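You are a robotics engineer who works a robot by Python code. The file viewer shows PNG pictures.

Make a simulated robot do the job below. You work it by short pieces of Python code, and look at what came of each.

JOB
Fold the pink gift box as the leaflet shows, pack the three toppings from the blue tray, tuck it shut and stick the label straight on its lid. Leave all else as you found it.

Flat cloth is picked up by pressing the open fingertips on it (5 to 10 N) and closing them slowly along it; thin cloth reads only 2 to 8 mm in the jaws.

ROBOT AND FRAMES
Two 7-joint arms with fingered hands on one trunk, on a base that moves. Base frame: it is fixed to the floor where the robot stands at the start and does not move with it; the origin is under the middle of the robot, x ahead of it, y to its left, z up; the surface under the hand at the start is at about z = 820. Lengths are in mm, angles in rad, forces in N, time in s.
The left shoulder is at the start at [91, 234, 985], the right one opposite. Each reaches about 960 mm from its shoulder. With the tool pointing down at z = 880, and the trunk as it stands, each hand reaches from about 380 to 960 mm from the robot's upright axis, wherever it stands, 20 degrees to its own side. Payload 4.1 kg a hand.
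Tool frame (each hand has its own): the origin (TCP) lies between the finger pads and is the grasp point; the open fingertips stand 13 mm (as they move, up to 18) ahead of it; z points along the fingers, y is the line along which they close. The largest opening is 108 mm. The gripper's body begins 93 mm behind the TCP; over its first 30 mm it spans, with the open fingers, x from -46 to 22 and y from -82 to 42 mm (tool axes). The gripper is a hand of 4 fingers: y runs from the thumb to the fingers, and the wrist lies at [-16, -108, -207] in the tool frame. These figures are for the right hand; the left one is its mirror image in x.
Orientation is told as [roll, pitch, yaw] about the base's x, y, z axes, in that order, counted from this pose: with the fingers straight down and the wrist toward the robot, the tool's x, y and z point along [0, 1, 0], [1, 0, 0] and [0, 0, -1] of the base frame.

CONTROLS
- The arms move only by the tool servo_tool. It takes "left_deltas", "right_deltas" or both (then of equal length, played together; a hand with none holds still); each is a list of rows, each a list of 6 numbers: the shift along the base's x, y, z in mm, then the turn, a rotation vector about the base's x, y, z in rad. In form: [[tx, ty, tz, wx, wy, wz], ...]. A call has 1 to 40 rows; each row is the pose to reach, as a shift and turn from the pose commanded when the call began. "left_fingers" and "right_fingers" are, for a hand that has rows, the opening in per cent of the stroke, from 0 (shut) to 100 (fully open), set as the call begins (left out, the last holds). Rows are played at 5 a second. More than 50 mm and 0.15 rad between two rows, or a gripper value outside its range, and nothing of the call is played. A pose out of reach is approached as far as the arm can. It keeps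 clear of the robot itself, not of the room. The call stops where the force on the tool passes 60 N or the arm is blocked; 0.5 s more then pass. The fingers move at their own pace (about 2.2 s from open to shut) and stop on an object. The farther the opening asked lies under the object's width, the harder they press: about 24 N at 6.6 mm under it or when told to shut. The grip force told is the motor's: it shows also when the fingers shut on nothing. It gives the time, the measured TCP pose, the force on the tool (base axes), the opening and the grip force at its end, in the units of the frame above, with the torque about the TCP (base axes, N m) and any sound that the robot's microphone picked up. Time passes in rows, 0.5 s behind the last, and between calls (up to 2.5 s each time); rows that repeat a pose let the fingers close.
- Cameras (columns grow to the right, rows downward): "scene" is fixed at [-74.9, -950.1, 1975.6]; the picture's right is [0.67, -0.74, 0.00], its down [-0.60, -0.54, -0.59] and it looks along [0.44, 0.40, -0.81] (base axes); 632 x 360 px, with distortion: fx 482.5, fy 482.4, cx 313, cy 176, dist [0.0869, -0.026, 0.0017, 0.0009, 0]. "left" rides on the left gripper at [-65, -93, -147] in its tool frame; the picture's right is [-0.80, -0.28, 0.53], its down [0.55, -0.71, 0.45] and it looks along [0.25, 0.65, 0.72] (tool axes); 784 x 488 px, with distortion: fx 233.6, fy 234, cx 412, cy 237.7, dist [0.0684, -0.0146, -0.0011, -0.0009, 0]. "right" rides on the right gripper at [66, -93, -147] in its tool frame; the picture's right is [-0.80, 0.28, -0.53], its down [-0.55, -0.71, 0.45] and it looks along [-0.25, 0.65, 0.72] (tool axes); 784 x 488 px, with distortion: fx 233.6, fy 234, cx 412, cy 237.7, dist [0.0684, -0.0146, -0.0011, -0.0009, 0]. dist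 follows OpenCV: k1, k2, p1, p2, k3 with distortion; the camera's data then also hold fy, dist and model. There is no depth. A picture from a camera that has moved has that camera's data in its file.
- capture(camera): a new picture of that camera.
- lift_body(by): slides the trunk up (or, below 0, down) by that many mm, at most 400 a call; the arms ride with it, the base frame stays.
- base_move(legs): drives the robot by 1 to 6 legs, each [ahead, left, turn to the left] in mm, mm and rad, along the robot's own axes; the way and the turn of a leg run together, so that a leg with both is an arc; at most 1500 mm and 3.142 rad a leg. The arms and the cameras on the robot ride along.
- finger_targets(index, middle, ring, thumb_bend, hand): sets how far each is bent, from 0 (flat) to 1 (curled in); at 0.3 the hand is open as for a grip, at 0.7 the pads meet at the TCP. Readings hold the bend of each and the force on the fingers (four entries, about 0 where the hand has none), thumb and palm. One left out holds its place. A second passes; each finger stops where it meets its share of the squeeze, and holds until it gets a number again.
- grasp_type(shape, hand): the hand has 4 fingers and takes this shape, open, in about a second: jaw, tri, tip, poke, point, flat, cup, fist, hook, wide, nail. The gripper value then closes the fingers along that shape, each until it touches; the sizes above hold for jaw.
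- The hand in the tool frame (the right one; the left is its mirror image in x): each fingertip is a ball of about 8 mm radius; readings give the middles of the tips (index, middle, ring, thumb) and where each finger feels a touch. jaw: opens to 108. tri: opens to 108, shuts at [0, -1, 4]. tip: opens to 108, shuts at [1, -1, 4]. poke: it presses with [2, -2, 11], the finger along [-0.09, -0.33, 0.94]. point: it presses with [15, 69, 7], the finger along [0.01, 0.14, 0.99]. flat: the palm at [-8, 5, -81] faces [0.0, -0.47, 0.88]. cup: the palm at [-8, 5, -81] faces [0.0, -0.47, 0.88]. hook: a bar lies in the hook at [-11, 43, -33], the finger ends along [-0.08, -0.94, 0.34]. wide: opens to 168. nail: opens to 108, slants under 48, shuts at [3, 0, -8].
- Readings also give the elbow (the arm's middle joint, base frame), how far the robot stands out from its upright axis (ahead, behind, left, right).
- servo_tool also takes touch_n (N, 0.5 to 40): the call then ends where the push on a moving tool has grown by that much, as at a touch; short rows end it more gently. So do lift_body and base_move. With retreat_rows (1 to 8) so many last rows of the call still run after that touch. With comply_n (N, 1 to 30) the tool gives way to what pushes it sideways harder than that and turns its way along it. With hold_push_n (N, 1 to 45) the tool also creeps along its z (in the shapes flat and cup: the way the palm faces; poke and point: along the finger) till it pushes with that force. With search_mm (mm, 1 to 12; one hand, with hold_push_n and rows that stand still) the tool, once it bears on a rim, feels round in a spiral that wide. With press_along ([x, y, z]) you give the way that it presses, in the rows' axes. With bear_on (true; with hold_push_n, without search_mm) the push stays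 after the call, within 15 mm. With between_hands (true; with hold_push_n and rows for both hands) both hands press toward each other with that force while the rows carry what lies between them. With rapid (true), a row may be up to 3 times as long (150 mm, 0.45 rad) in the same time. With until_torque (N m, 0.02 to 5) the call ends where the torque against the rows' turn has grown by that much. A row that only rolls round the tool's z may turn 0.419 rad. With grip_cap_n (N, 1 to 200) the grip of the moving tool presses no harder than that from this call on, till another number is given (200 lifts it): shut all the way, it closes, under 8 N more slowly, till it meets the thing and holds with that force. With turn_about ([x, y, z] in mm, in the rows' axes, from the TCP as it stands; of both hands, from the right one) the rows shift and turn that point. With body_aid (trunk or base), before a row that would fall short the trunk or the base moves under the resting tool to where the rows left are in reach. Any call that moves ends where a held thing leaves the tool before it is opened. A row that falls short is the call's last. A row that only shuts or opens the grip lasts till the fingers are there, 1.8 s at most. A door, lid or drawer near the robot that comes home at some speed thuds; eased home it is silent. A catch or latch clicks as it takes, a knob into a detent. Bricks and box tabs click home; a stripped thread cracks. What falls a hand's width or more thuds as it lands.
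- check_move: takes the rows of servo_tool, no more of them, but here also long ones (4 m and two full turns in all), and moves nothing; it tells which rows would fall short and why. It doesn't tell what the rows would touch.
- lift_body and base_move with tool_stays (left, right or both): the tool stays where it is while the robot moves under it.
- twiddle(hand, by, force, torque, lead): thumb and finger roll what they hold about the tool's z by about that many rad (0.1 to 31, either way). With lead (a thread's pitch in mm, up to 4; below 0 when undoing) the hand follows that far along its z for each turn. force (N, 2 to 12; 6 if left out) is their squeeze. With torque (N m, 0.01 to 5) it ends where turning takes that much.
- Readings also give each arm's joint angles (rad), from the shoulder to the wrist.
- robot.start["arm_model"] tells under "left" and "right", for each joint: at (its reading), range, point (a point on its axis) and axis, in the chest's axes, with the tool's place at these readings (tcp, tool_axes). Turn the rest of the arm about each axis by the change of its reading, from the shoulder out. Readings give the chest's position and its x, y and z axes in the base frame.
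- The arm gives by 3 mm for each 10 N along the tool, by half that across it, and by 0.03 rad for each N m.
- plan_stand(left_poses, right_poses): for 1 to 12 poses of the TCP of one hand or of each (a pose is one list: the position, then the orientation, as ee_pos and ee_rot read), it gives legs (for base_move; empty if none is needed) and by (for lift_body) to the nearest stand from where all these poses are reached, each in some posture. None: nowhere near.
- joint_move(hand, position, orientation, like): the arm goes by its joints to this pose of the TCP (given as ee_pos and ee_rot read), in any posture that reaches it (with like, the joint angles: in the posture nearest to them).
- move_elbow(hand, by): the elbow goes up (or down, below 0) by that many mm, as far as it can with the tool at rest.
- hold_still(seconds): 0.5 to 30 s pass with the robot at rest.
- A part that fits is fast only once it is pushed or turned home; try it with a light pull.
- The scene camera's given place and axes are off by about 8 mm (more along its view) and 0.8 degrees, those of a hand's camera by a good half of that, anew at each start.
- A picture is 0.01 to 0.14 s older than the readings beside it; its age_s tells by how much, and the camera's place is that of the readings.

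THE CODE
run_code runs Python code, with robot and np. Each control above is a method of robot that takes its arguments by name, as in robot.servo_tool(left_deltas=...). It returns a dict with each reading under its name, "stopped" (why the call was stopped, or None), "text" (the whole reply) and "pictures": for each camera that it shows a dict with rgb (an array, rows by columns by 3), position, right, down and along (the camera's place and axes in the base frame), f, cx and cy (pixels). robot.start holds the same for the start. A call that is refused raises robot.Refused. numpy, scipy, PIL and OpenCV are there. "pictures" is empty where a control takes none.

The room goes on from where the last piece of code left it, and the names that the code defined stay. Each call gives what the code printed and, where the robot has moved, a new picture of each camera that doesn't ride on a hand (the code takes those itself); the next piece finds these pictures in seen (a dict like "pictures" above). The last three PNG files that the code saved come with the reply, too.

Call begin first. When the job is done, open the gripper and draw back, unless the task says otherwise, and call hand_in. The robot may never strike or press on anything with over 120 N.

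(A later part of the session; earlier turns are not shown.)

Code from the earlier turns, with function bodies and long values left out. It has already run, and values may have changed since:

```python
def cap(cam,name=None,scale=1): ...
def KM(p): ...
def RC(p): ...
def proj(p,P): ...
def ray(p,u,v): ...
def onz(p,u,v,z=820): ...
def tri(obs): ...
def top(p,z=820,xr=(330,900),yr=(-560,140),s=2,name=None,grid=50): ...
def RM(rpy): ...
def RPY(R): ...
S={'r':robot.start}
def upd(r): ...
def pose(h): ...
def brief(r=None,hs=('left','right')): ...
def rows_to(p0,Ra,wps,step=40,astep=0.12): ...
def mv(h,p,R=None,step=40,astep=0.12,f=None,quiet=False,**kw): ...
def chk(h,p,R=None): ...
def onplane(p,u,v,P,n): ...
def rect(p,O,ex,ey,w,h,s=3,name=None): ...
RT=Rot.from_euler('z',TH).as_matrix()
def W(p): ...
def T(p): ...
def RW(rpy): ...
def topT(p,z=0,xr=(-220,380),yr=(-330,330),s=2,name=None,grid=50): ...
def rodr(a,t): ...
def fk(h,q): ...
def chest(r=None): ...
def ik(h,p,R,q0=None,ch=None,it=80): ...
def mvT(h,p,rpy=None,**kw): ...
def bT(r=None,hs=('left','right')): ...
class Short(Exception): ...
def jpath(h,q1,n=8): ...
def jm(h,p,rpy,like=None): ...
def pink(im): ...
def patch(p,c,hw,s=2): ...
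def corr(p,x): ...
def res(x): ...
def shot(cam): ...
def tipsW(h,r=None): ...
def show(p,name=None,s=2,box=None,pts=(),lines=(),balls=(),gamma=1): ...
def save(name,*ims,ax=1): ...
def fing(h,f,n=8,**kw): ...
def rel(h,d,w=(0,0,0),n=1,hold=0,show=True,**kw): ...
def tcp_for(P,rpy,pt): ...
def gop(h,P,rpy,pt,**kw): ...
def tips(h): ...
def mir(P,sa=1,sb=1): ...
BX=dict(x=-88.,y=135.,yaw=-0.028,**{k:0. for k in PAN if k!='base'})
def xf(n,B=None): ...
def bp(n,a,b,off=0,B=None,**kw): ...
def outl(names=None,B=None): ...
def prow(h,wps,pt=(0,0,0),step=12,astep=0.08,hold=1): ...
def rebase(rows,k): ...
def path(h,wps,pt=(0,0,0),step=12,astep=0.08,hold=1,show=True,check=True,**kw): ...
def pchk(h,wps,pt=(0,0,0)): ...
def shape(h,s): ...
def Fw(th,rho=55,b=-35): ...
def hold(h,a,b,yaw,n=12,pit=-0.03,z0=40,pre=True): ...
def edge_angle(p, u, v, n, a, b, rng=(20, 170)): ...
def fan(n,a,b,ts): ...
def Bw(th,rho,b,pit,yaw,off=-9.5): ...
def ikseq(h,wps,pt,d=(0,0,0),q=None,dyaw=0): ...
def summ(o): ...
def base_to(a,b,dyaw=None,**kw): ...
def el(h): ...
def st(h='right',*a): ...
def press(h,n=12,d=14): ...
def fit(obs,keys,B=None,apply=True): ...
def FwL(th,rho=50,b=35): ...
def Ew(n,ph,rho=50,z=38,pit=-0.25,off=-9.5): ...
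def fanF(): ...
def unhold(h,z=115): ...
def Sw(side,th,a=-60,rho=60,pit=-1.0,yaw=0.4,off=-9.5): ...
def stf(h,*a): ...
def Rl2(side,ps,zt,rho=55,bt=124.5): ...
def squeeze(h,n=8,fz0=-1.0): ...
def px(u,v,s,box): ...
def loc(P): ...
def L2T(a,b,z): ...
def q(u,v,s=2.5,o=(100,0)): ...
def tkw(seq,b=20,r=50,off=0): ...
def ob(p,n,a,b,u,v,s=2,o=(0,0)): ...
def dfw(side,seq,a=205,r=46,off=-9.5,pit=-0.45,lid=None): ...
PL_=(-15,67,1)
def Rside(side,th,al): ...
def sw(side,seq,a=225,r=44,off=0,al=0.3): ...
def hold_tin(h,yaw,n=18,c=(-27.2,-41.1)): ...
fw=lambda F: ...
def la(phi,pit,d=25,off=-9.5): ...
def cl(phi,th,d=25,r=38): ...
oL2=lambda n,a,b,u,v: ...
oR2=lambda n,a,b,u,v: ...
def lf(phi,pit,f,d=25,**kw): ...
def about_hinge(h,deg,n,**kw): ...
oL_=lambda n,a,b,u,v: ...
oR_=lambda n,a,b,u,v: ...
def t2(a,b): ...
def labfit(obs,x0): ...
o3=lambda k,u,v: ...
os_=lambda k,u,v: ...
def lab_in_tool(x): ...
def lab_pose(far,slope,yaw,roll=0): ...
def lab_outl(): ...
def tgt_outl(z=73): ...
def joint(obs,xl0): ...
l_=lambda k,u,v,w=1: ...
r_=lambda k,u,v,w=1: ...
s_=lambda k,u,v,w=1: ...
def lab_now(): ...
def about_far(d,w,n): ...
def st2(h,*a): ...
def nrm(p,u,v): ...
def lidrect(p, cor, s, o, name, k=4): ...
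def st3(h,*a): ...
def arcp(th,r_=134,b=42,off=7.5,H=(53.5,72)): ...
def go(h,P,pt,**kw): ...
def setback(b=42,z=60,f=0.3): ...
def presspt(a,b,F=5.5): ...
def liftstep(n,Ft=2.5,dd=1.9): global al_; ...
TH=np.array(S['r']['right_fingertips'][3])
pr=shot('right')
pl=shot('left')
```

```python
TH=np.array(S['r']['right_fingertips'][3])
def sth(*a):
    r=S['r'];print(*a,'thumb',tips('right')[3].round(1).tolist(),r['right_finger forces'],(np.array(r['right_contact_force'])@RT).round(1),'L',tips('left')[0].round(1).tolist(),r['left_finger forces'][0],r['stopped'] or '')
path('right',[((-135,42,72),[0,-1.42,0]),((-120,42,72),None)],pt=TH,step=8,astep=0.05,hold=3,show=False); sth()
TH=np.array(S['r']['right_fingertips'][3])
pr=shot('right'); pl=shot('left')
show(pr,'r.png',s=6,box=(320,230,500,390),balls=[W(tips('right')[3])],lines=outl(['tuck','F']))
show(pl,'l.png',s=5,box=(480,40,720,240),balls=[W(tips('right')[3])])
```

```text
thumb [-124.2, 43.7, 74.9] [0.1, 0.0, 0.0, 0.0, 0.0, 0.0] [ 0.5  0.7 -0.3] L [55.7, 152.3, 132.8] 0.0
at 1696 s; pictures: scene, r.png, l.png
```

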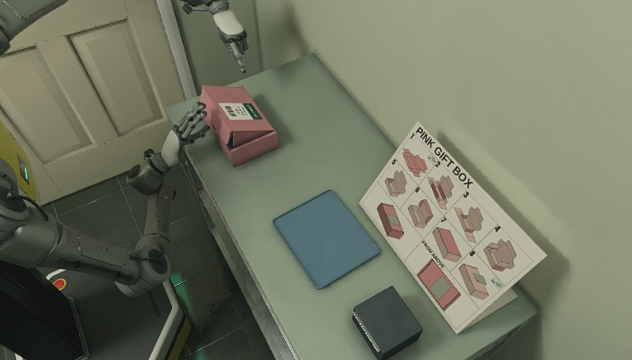

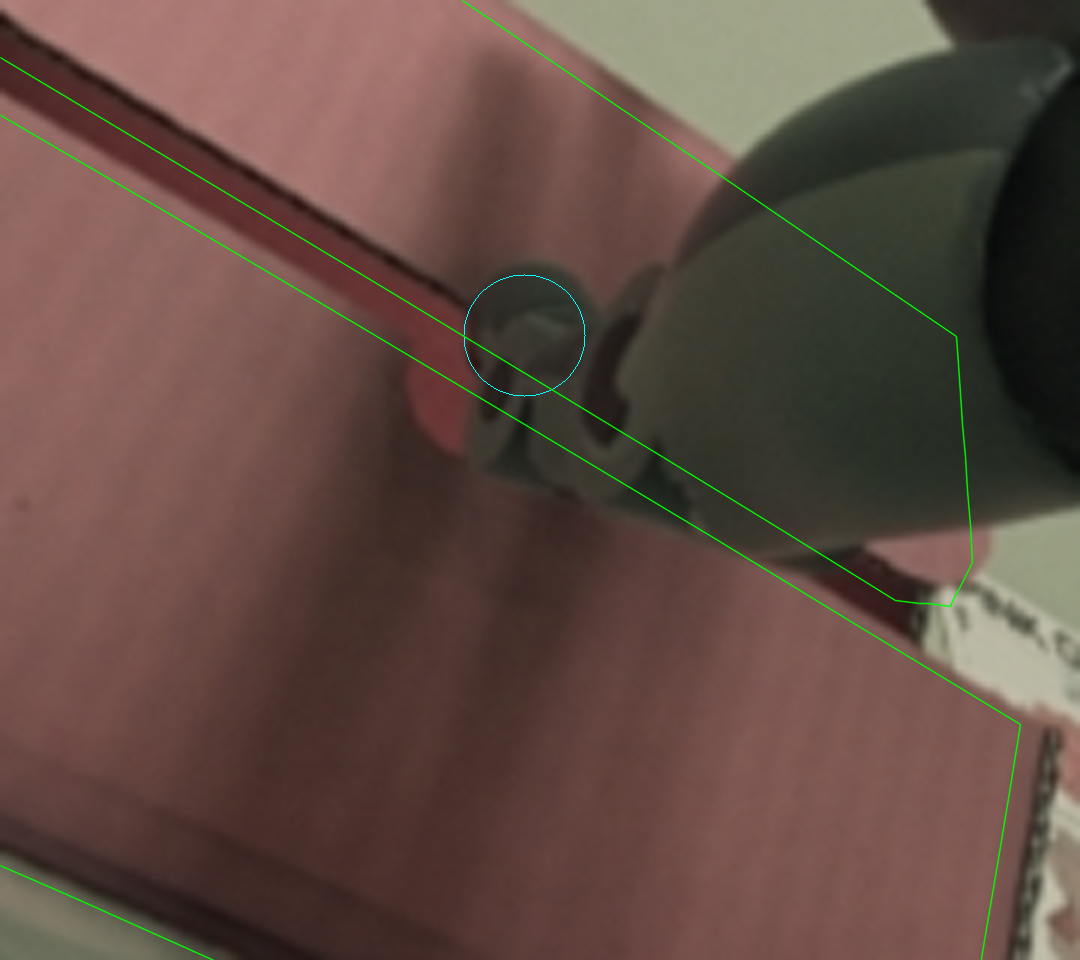

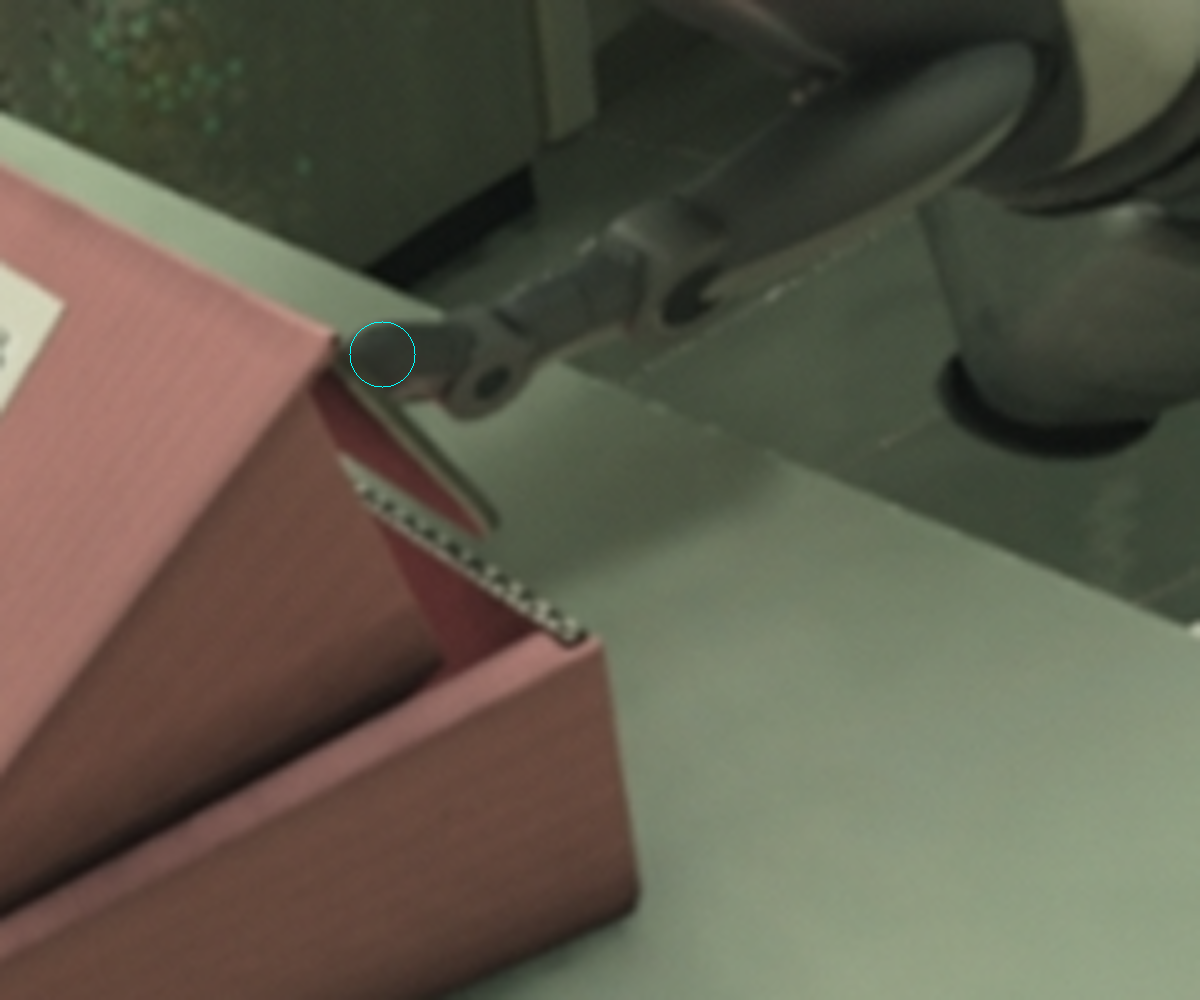

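```python
rel('right',(4,-1.5,-2),n=2,hold=2,show=False); sth()
for i in range(9):
    r=rel('right',(2,0,0),n=1,hold=2,show=False); sth()
    if r['right_finger forces'][4]>0.7: break
pr=shot('right'); pl=shot('left')
show(pr,'r.png',s=6,box=(320,230,500,390),balls=[W(tips('right')[3])],lines=outl(['tuck','F']))
show(pl,'l.png',s=5,box=(480,40,720,240),balls=[W(tips('right')[3])])
```

```text
thumb [-118.8, 39.6, 73.7] [0.0, 0.0, 0.1, 0.0, 0.0, 0.1] [ 0.6  0.2 -0.3] L [55.7, 152.2, 132.7] 0.1 
thumb [-117.3, 40.4, 73.2] [0.0, 0.1, 0.0, 0.0, 0.0, 0.1] [ 0.2 -0.3  0.2] L [55.7, 152.2, 132.7] 0.0 
thumb [-115.4, 40.7, 74.6] [0.0, 0.1, 0.0, 0.0, 0.1, 0.0] [ 0.8 -0.4 -0.5] L [55.7, 152.2, 132.7] 0.0 
thumb [-113.7, 41.7, 72.4] [0.1, 0.0, 0.0, 0.0, 0.0, 0.1] [-0.1 -0.  -0.4] L [55.7, 152.2, 132.7] 0.0 
thumb [-111.9, 40.8, 73.3] [0.0, 0.0, 0.1, 0.0, 0.1, 0.0] [ 0.4 -0.4  0. ] L [55.7, 152.2, 132.7] 0.0 
thumb [-109.5, 41.6, 72.2] [0.0, 0.0, 0.1, 0.0, 0.0, 0.0] [ 0.3 -0.3  0.4] L [55.8, 152.2, 132.7] 0.1 
thumb [-107.7, 40.6, 72.5] [0.0, 0.0, 0.0, 0.0, 0.0, 0.0] [ 0.5 -1.1 -0.5] L [55.7, 152.2, 132.7] 0.0 
thumb [-102.8, 40.4, 71.4] [0.0, 0.0, 0.0, 0.1, 0.1, 0.0] [ 0.4 -0.1 -0.1] L [55.7, 152.2, 132.7] 0.1 
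thumb [-103.2, 40.0, 75.0] [0.0, 0.0, 0.1, 0.0, 0.3, 0.0] [-0.5 -1.  -0.7] L [55.7, 152.2, 132.7] 0.0 
thumb [-104.0, 40.7, 74.9] [0.0, 0.0, 0.0, 0.0, 0.3, 0.0] [-0.4 -0.6  0. ] L [55.7, 152.2, 132.7] 0.1
at 1704 s; pictures: scene, r.png, l.png
```

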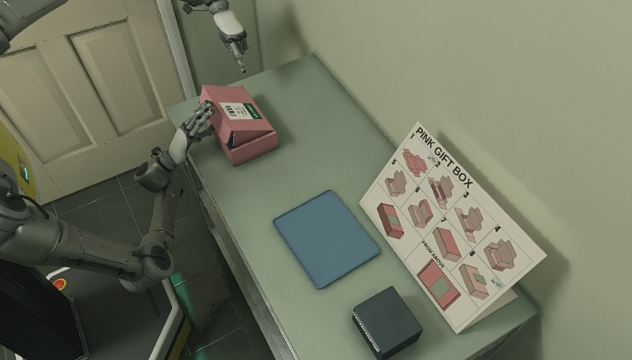

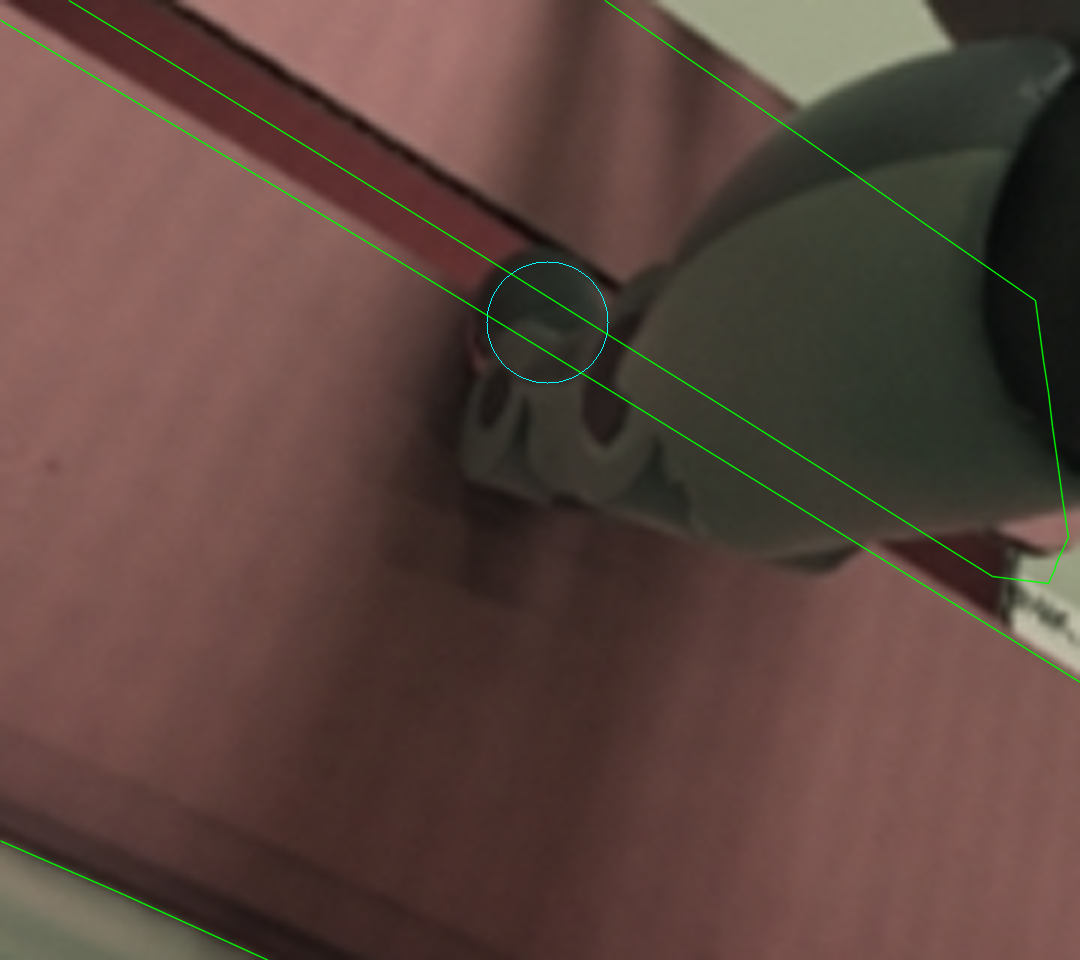

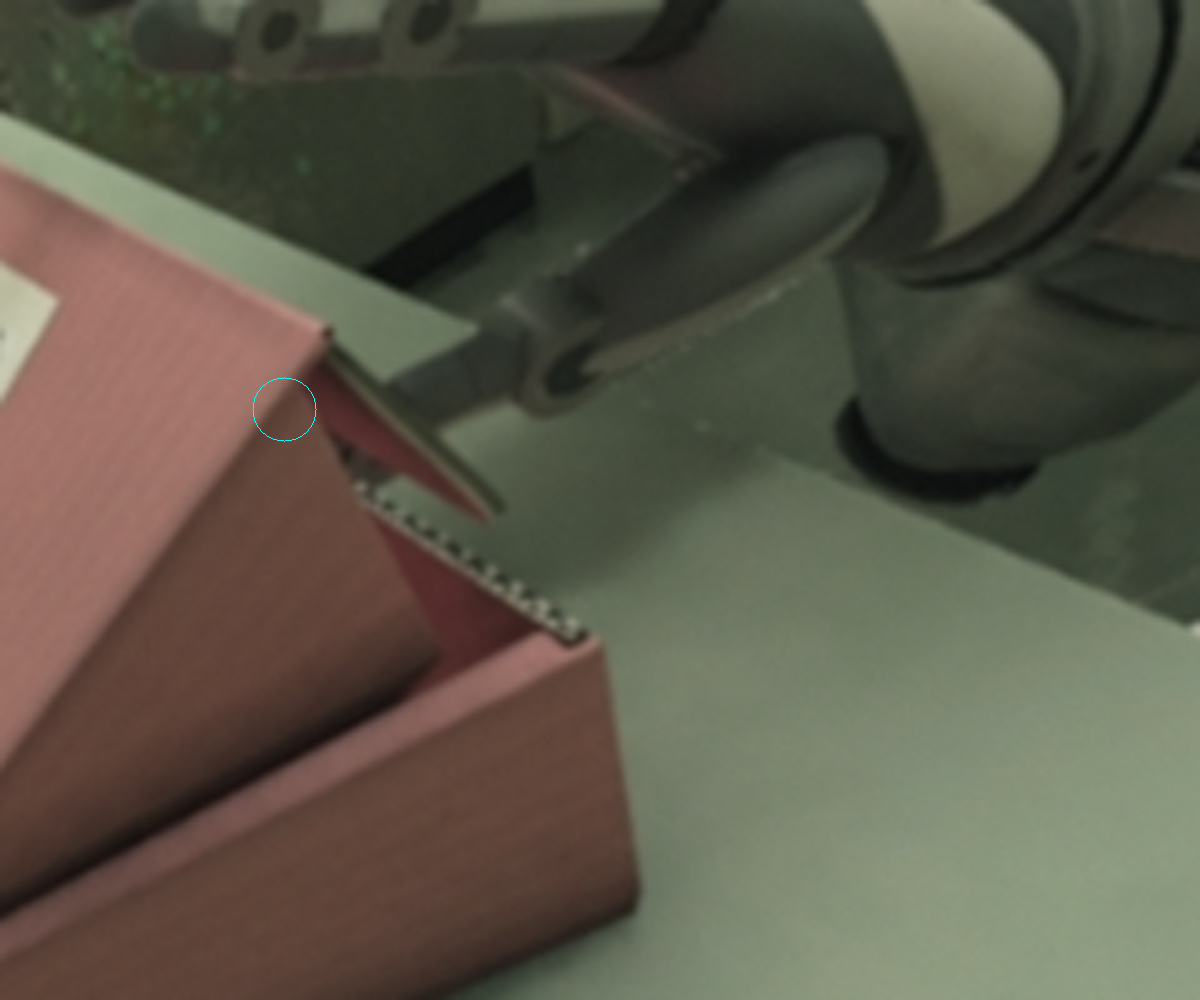

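```python
rel('right',(1,0.5,5),n=3,hold=1,show=False); sth()
rel('right',(5,0,3),n=3,hold=1,show=False); sth()
rel('right',(5,0,3),n=3,hold=1,show=False); sth()
rel('right',(2,0,5),n=3,hold=1,show=False); sth()
pr=shot('right'); pl=shot('left')
show(pr,'r.png',s=6,box=(320,230,500,390),balls=[W(tips('right')[3])])
show(pl,'l.png',s=5,box=(480,40,720,240),balls=[W(tips('right')[3])])
```

```text
thumb [-99.5, 41.8, 80.4] [0.1, 0.1, 0.0, 0.1, 0.1, 0.1] [-0.1  0.5  0. ] L [55.7, 152.2, 132.7] 0.0 
thumb [-94.5, 41.8, 81.9] [0.0, 0.0, 0.1, 0.0, 0.0, 0.0] [0.  0.3 0. ] L [55.7, 152.2, 132.7] 0.0 
thumb [-89.9, 42.1, 84.3] [0.0, 0.1, 0.1, 0.1, 3.0, 0.0] [-1.7 -0.   3.1] L [55.5, 152.2, 132.9] 0.1 
thumb [-90.1, 41.4, 91.8] [0.0, 0.0, 0.0, 0.1, 0.3, 0.0] [ 0.3 -0.  -0.6] L [55.7, 152.2, 132.8] 0.1
at 1709 s; pictures: scene, r.png, l.png
```

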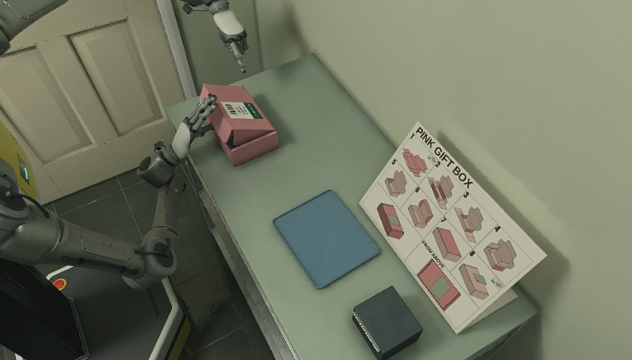

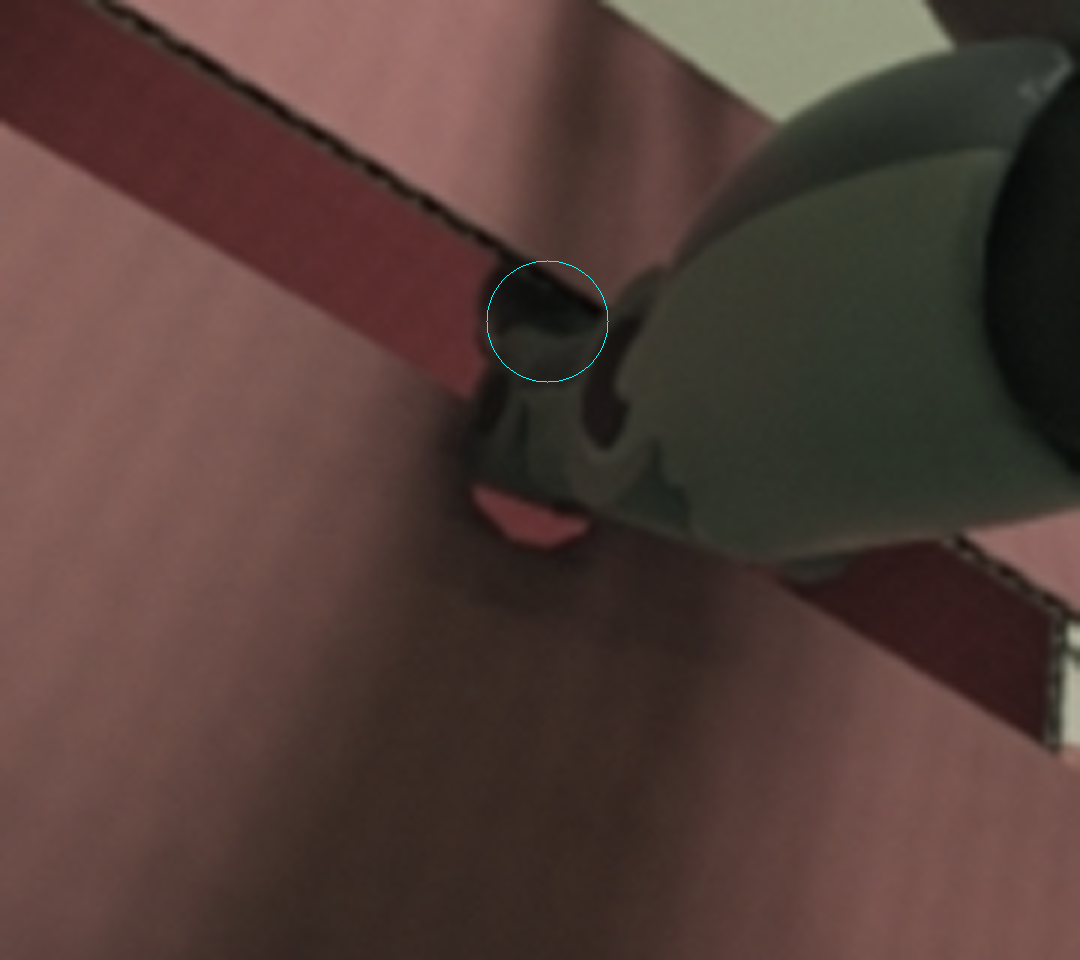

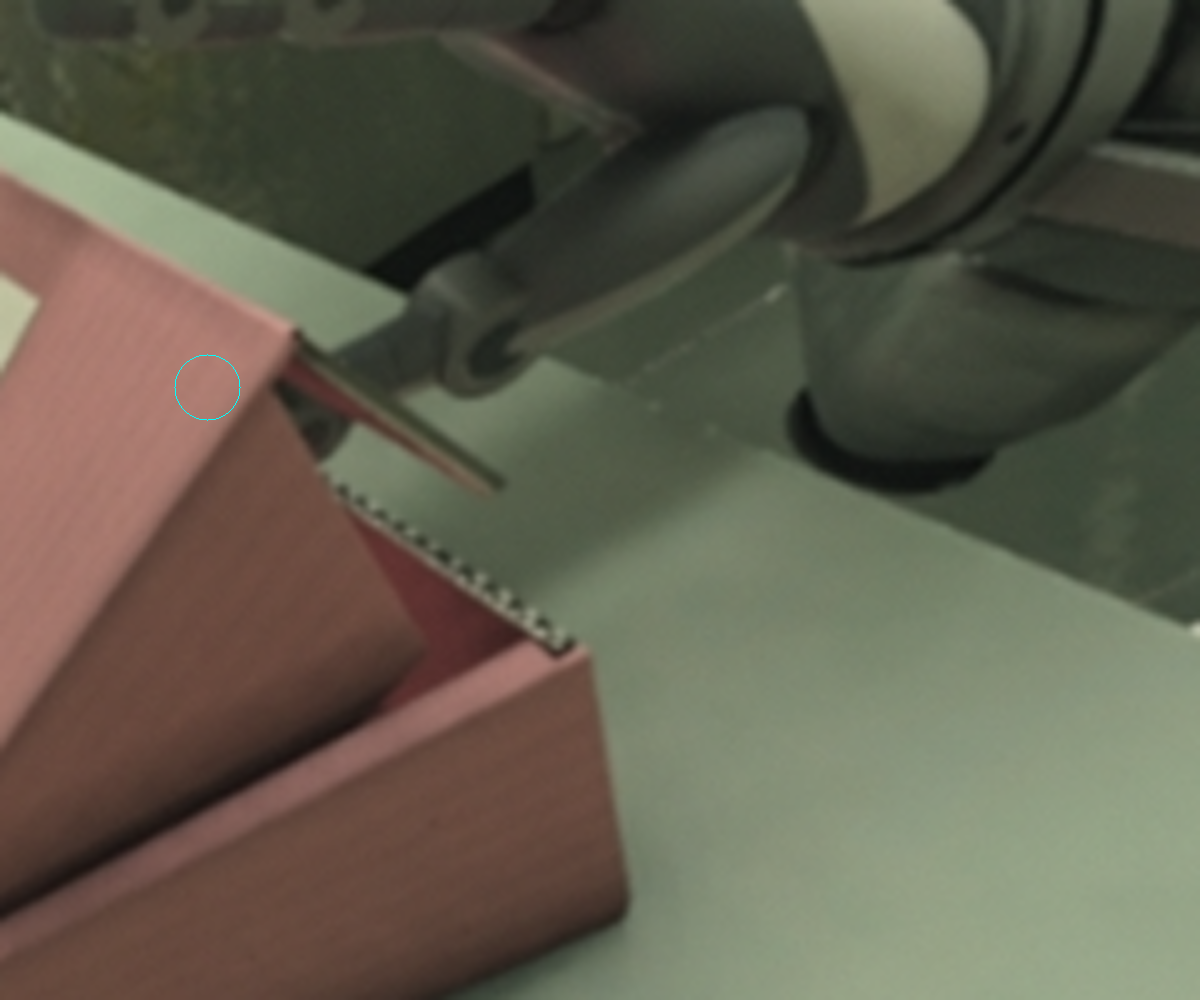

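```python
o_=(480,40)
obs=[ob(pl,'lid',288.5,104,294,336,5,o_),ob(pl,'oL',-75,186,589,654,5,o_),ob(pl,'oL',-75,115,627,912,5,o_),ob(pl,'tuck',338,100,500,488,5,o_)]
fit(obs,['x','lid','tuck'])
print(bp('tuck',354,0),bp('tuck',288.5,0))
Pn=lambda off,r=128,b=65,**kw: bp('lid',144.5+r,b,off,**kw)
path('left',[((10,150,200),None),(Pn(-9.5)+[0,0,30],None),(Pn(-9.5)+[0,0,9],None)],pt=PL_,step=12)
for i in range(14):
    r=rel('left',(0,0,-1.2),n=1,hold=2,show=False)
    if r['left_finger forces'][0]>0.6: break
sth(); print(Pn(-9.5))
pr=shot('right'); pl=shot('left')
show(pr,'r.png',s=1.7); show(pl,'l.png',s=1.7,lines=outl(['tuck','oL','lid']))
```

```text
{'x': -24.024, 'lid': 59.97, 'tuck': 92.537} res [ 0.2  1.9 -0.6 -2.   0.8 -1.2 -1.  -1. ]
[-104.93   41.95   85.96] [-74.69  42.12 144.07]
t 1712.7 left [-49.8 173.6 143.2] [0.005, -0.196, -1.451] F [-0.7 -0.1 -0.6] w 103.6 gf 0.1 ff [0.0, 0.1, 0.1, 0.0, 0.0, 0.1] 
thumb [-89.6, 41.7, 88.4] [0.0, 0.0, 0.0, 0.0, 0.0, 0.0] [ 0.1 -0.3  0.1] L [-56.9, 106.4, 142.9] 0.0 
[-56.45 107.23 144.28]
at 1724 s; pictures: scene, r.png, l.png
```

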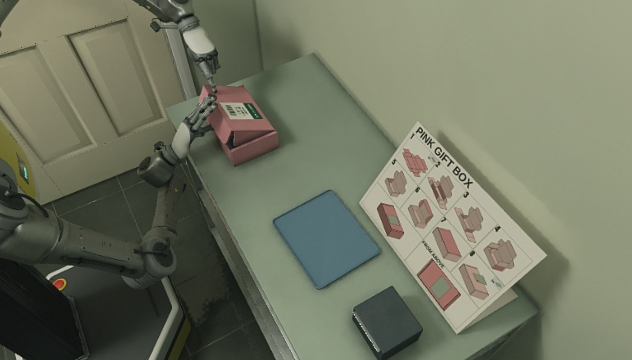

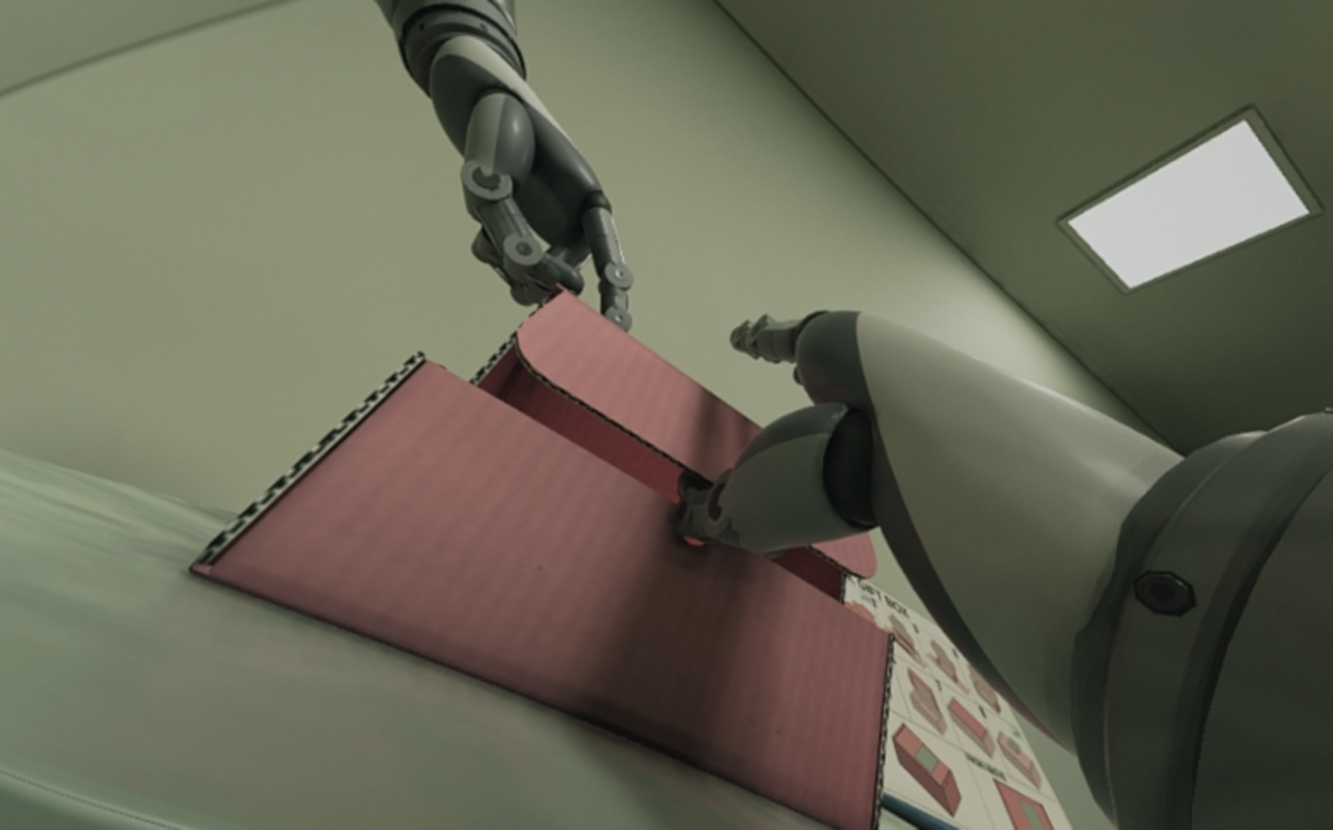

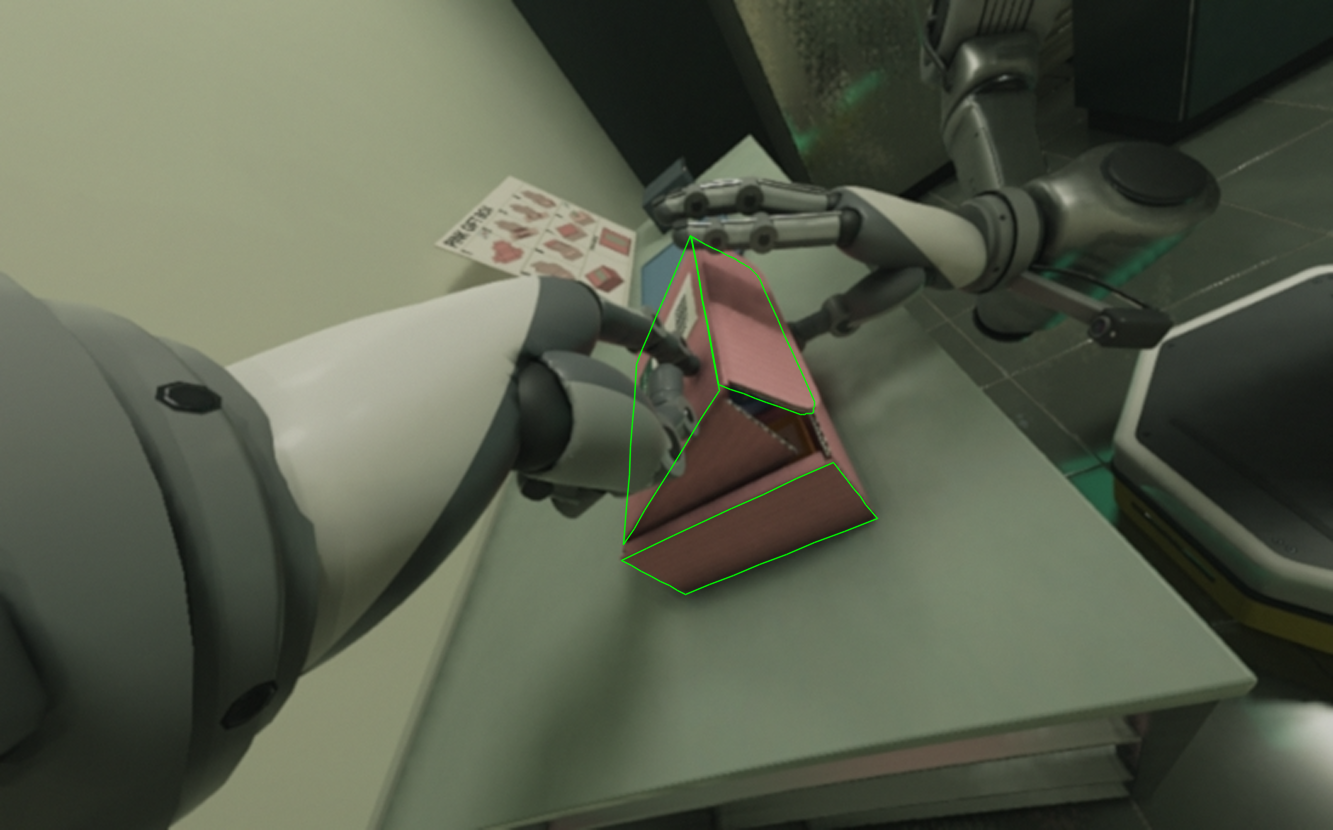

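```python
BX['lid']=60.3
def thw(ph,r): return bp('tuck',288.5+r,0,9.5,tuck=ph)
print(thw(92,60))
for ph_,r_ in [(88,59),(80,57),(72,55),(64,54),(56,53),(48,52),(40,52)]:
    go('right',thw(ph_,r_),TH,step=3,hold=2); sth(ph_)
    if S['r']['right_finger forces'][4]>6 or S['r']['left_finger forces'][0]>9: break
pr=shot('right'); pl=shot('left')
show(pl,'l.png',s=4,box=(340,80,640,370),lines=outl(['oL','lid']))
```

```text
[-94.59  42.01  85.81]
88 thumb [-100.9, 41.4, 88.2] [0.1, 0.0, 0.0, 0.1, 0.1, 0.0] [ 0.4  0.1 -0.4] L [-56.9, 106.4, 143.0] 0.0 
80 thumb [-104.2, 43.3, 94.0] [0.0, 0.0, 0.0, 0.1, 0.9, 0.0] [ 0.2 -0.7 -0.8] L [-56.6, 106.3, 143.1] 0.9 
72 thumb [-112.1, 41.6, 101.1] [0.0, 0.0, 0.1, 0.1, 0.4, 0.0] [0.3 0.6 0.4] L [-57.3, 107.7, 142.9] 0.1 
64 thumb [-117.7, 41.4, 102.0] [0.0, 0.1, 0.1, 0.0, 0.4, 0.0] [1.  0.5 0.3] L [-57.9, 106.4, 140.6] 0.0 
56 thumb [-118.8, 41.7, 107.9] [0.0, 0.0, 0.0, 0.1, 0.6, 0.0] [ 1.3 -0.2 -0.9] L [-58.8, 108.1, 140.1] 0.0 
48 thumb [-126.7, 44.1, 124.7] [0.1, 0.0, 0.0, 0.1, 0.9, 0.0] [-0.1  0.8 -1.5] L [-59.7, 104.8, 141.3] 1.3 
40 thumb [-126.5, 41.9, 125.0] [0.1, 0.0, 0.0, 0.1, 0.7, 0.1] [ 1.3  0.2 -0.2] L [-58.3, 106.4, 142.6] 0.9
at 1736 s; pictures: scene, l.png
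```

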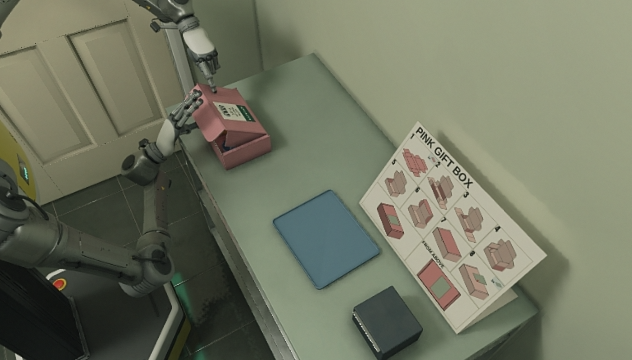

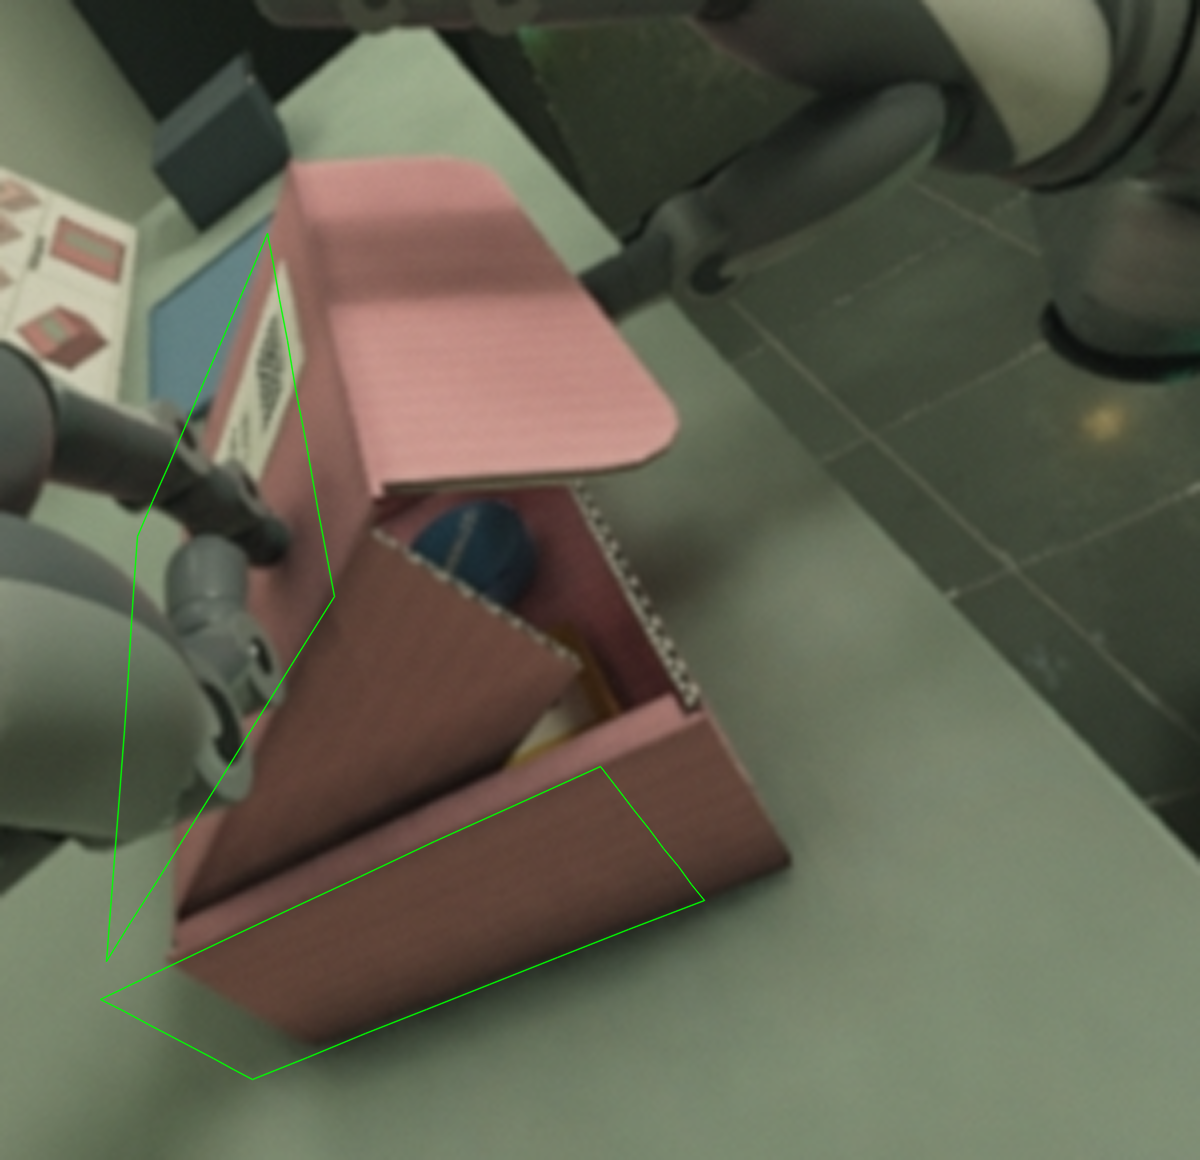

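```python
o_=(340,80)
obs=[ob(pl,'lid',288.5,104,376,492,4,o_),ob(pl,'lid',288.5,-104,293,163,4,o_),ob(pl,'oL',-75,186,704,713,4,o_),ob(pl,'oL',-75,115,789,859,4,o_),ob(pl,'oL',75,186,170,958,4,o_),ob(pl,'oL',75,115,312,1040,4,o_),ob(pl,'tuck',349,94,665,448,4,o_),ob(pl,'tuck',349,-94,478,165,4,o_)]
fit(obs,['x','y','yaw','lid','tuck'])
print('edge',bp('tuck',354,0),'crease',bp('tuck',288.5,0),'hinge',bp('B',144.5,0))
def inpanel(n,P):
    R_,t_=xf(n);return R_.T@(np.array(P)-t_)
print('left in lid',inpanel('lid',tips('left')[0])-[144.5,0,0],'thumb in tuck',inpanel('tuck',tips('right')[3])-[288.5,0,0])
show(pl,'l.png',s=4,box=(340,80,640,370),lines=outl(['oL','lid','tuck']),balls=[W(tips('right')[3]),W(tips('left')[0])])
show(pr,'r.png',s=1.7,lines=outl(['F','tuck']))
```

```text
{'x': -50.455, 'y': 39.206, 'yaw': -0.008, 'lid': 54.5, 'tuck': 68.778} res [-1.   2.7 -0.5 -0.  -0.2 -1.1  1.2 -0.7 -0.2 -1.9  0.6 -0.3  1.8  1.1 -2.1 -1. ]
edge [-148.44   39.97  119.68] crease [-93.69  39.54 155.62] hinge [23.54 38.63 72.  ]
left in lid [108.05  67.16  -9.62] thumb in tuck [44.27  2.11  7.57]
at 1736 s; pictures: l.png, r.png
```

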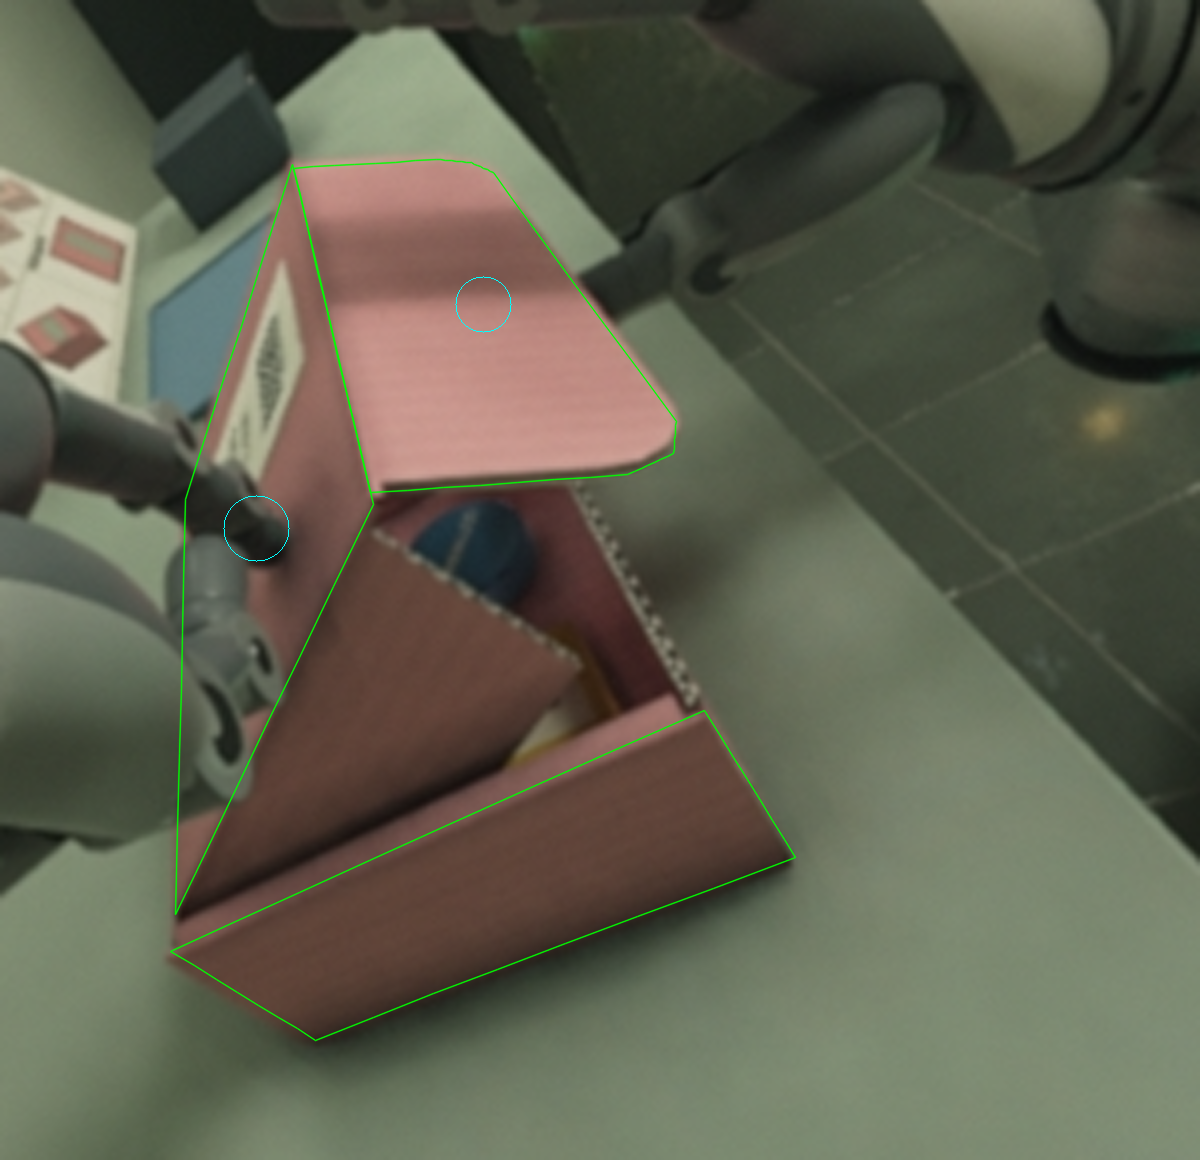

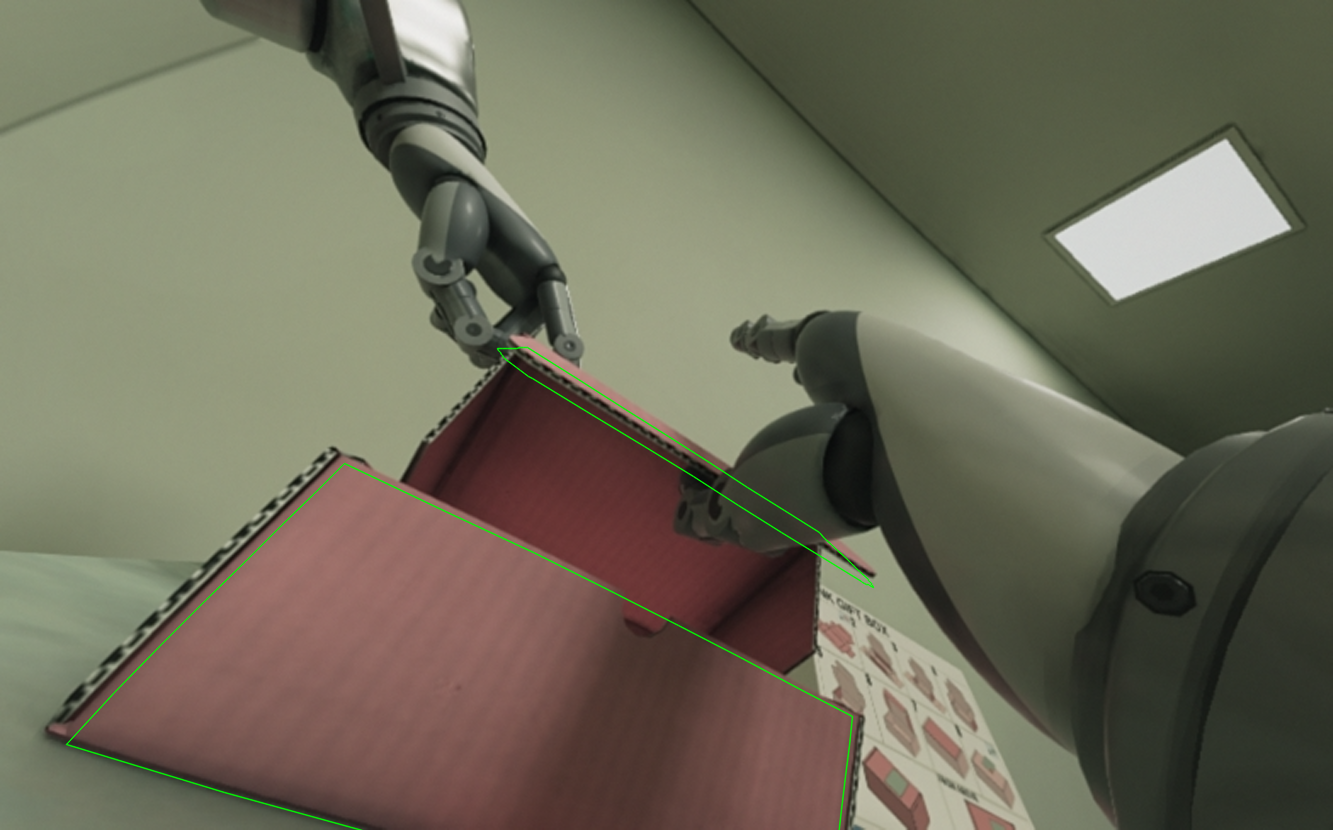

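```python
seq_=[(56.5,64),(58.5,59),(60.5,54),(62.5,49),(64.5,44),(66.5,39),(68.5,34),(70,28)]
print(pchk('right',[(bp('tuck',288.5+45,2,7.6,tuck=t,lid=l),None) for l,t in seq_+[(70,10),(70,0)]],pt=TH) if False else '')
for l_,t_ in seq_:
    go('left',bp('lid',144.5+108,67,-9.4,lid=l_),PL_,step=3,hold=0)
    go('right',bp('tuck',288.5+45,2,7.6,tuck=t_,lid=l_),TH,step=3,hold=2); sth(l_,t_)
    if S['r']['right_finger forces'][4]>6 or S['r']['left_finger forces'][0]>9: break
pr=shot('right'); pl=shot('left')
BX.update(lid=l_,tuck=t_)
show(pl,'l.png',s=4,box=(340,80,640,370),lines=outl(['oL','lid','tuck']))
```

```text
56.5 64 thumb [-134.6, 40.7, 122.7] [0.1, 0.1, 0.2, 0.0, 0.4, 0.0] [-0.5 -0.8  0.2] L [-59.5, 105.2, 139.5] 0.0 
58.5 59 thumb [-138.6, 41.9, 120.7] [0.0, 0.0, 0.0, 0.0, 0.3, 0.0] [ 0.6  0.9 -0.1] L [-63.5, 106.4, 137.1] 0.0 
60.5 54 thumb [-148.4, 44.1, 123.2] [0.1, 0.0, 0.0, 0.1, 0.2, 0.0] [ 0.   0.  -0.2] L [-64.2, 107.6, 135.8] 0.0 
62.5 49 thumb [-153.6, 45.7, 129.1] [0.0, 0.1, 0.0, 0.1, 0.2, 0.0] [0. 0. 0.] L [-67.8, 106.3, 131.4] 0.0 
64.5 44 thumb [-155.0, 45.8, 127.8] [0.0, 0.1, 0.0, 0.1, 0.0, 0.1] [-0.  -0.3 -0.3] L [-69.2, 107.2, 129.2] 0.0 
66.5 39 thumb [-162.3, 42.8, 127.6] [0.0, 0.0, 0.0, 0.0, 0.2, 0.0] [-0.7  0.1 -0.3] L [-70.3, 105.6, 122.7] 0.0 
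68.5 34 thumb [-163.9, 48.1, 122.4] [0.0, 0.0, 0.0, 0.0, 0.3, 0.1] [ 0.2  0.2 -0.4] L [-73.4, 106.9, 123.1] 0.1 
70 28 thumb [-165.5, 44.9, 119.1] [0.0, 0.0, 0.0, 0.0, 0.3, 0.0] [ 0.6 -0.4 -0.1] L [-72.3, 105.5, 118.8] 0.0
at 1754 s; pictures: scene, l.png
```

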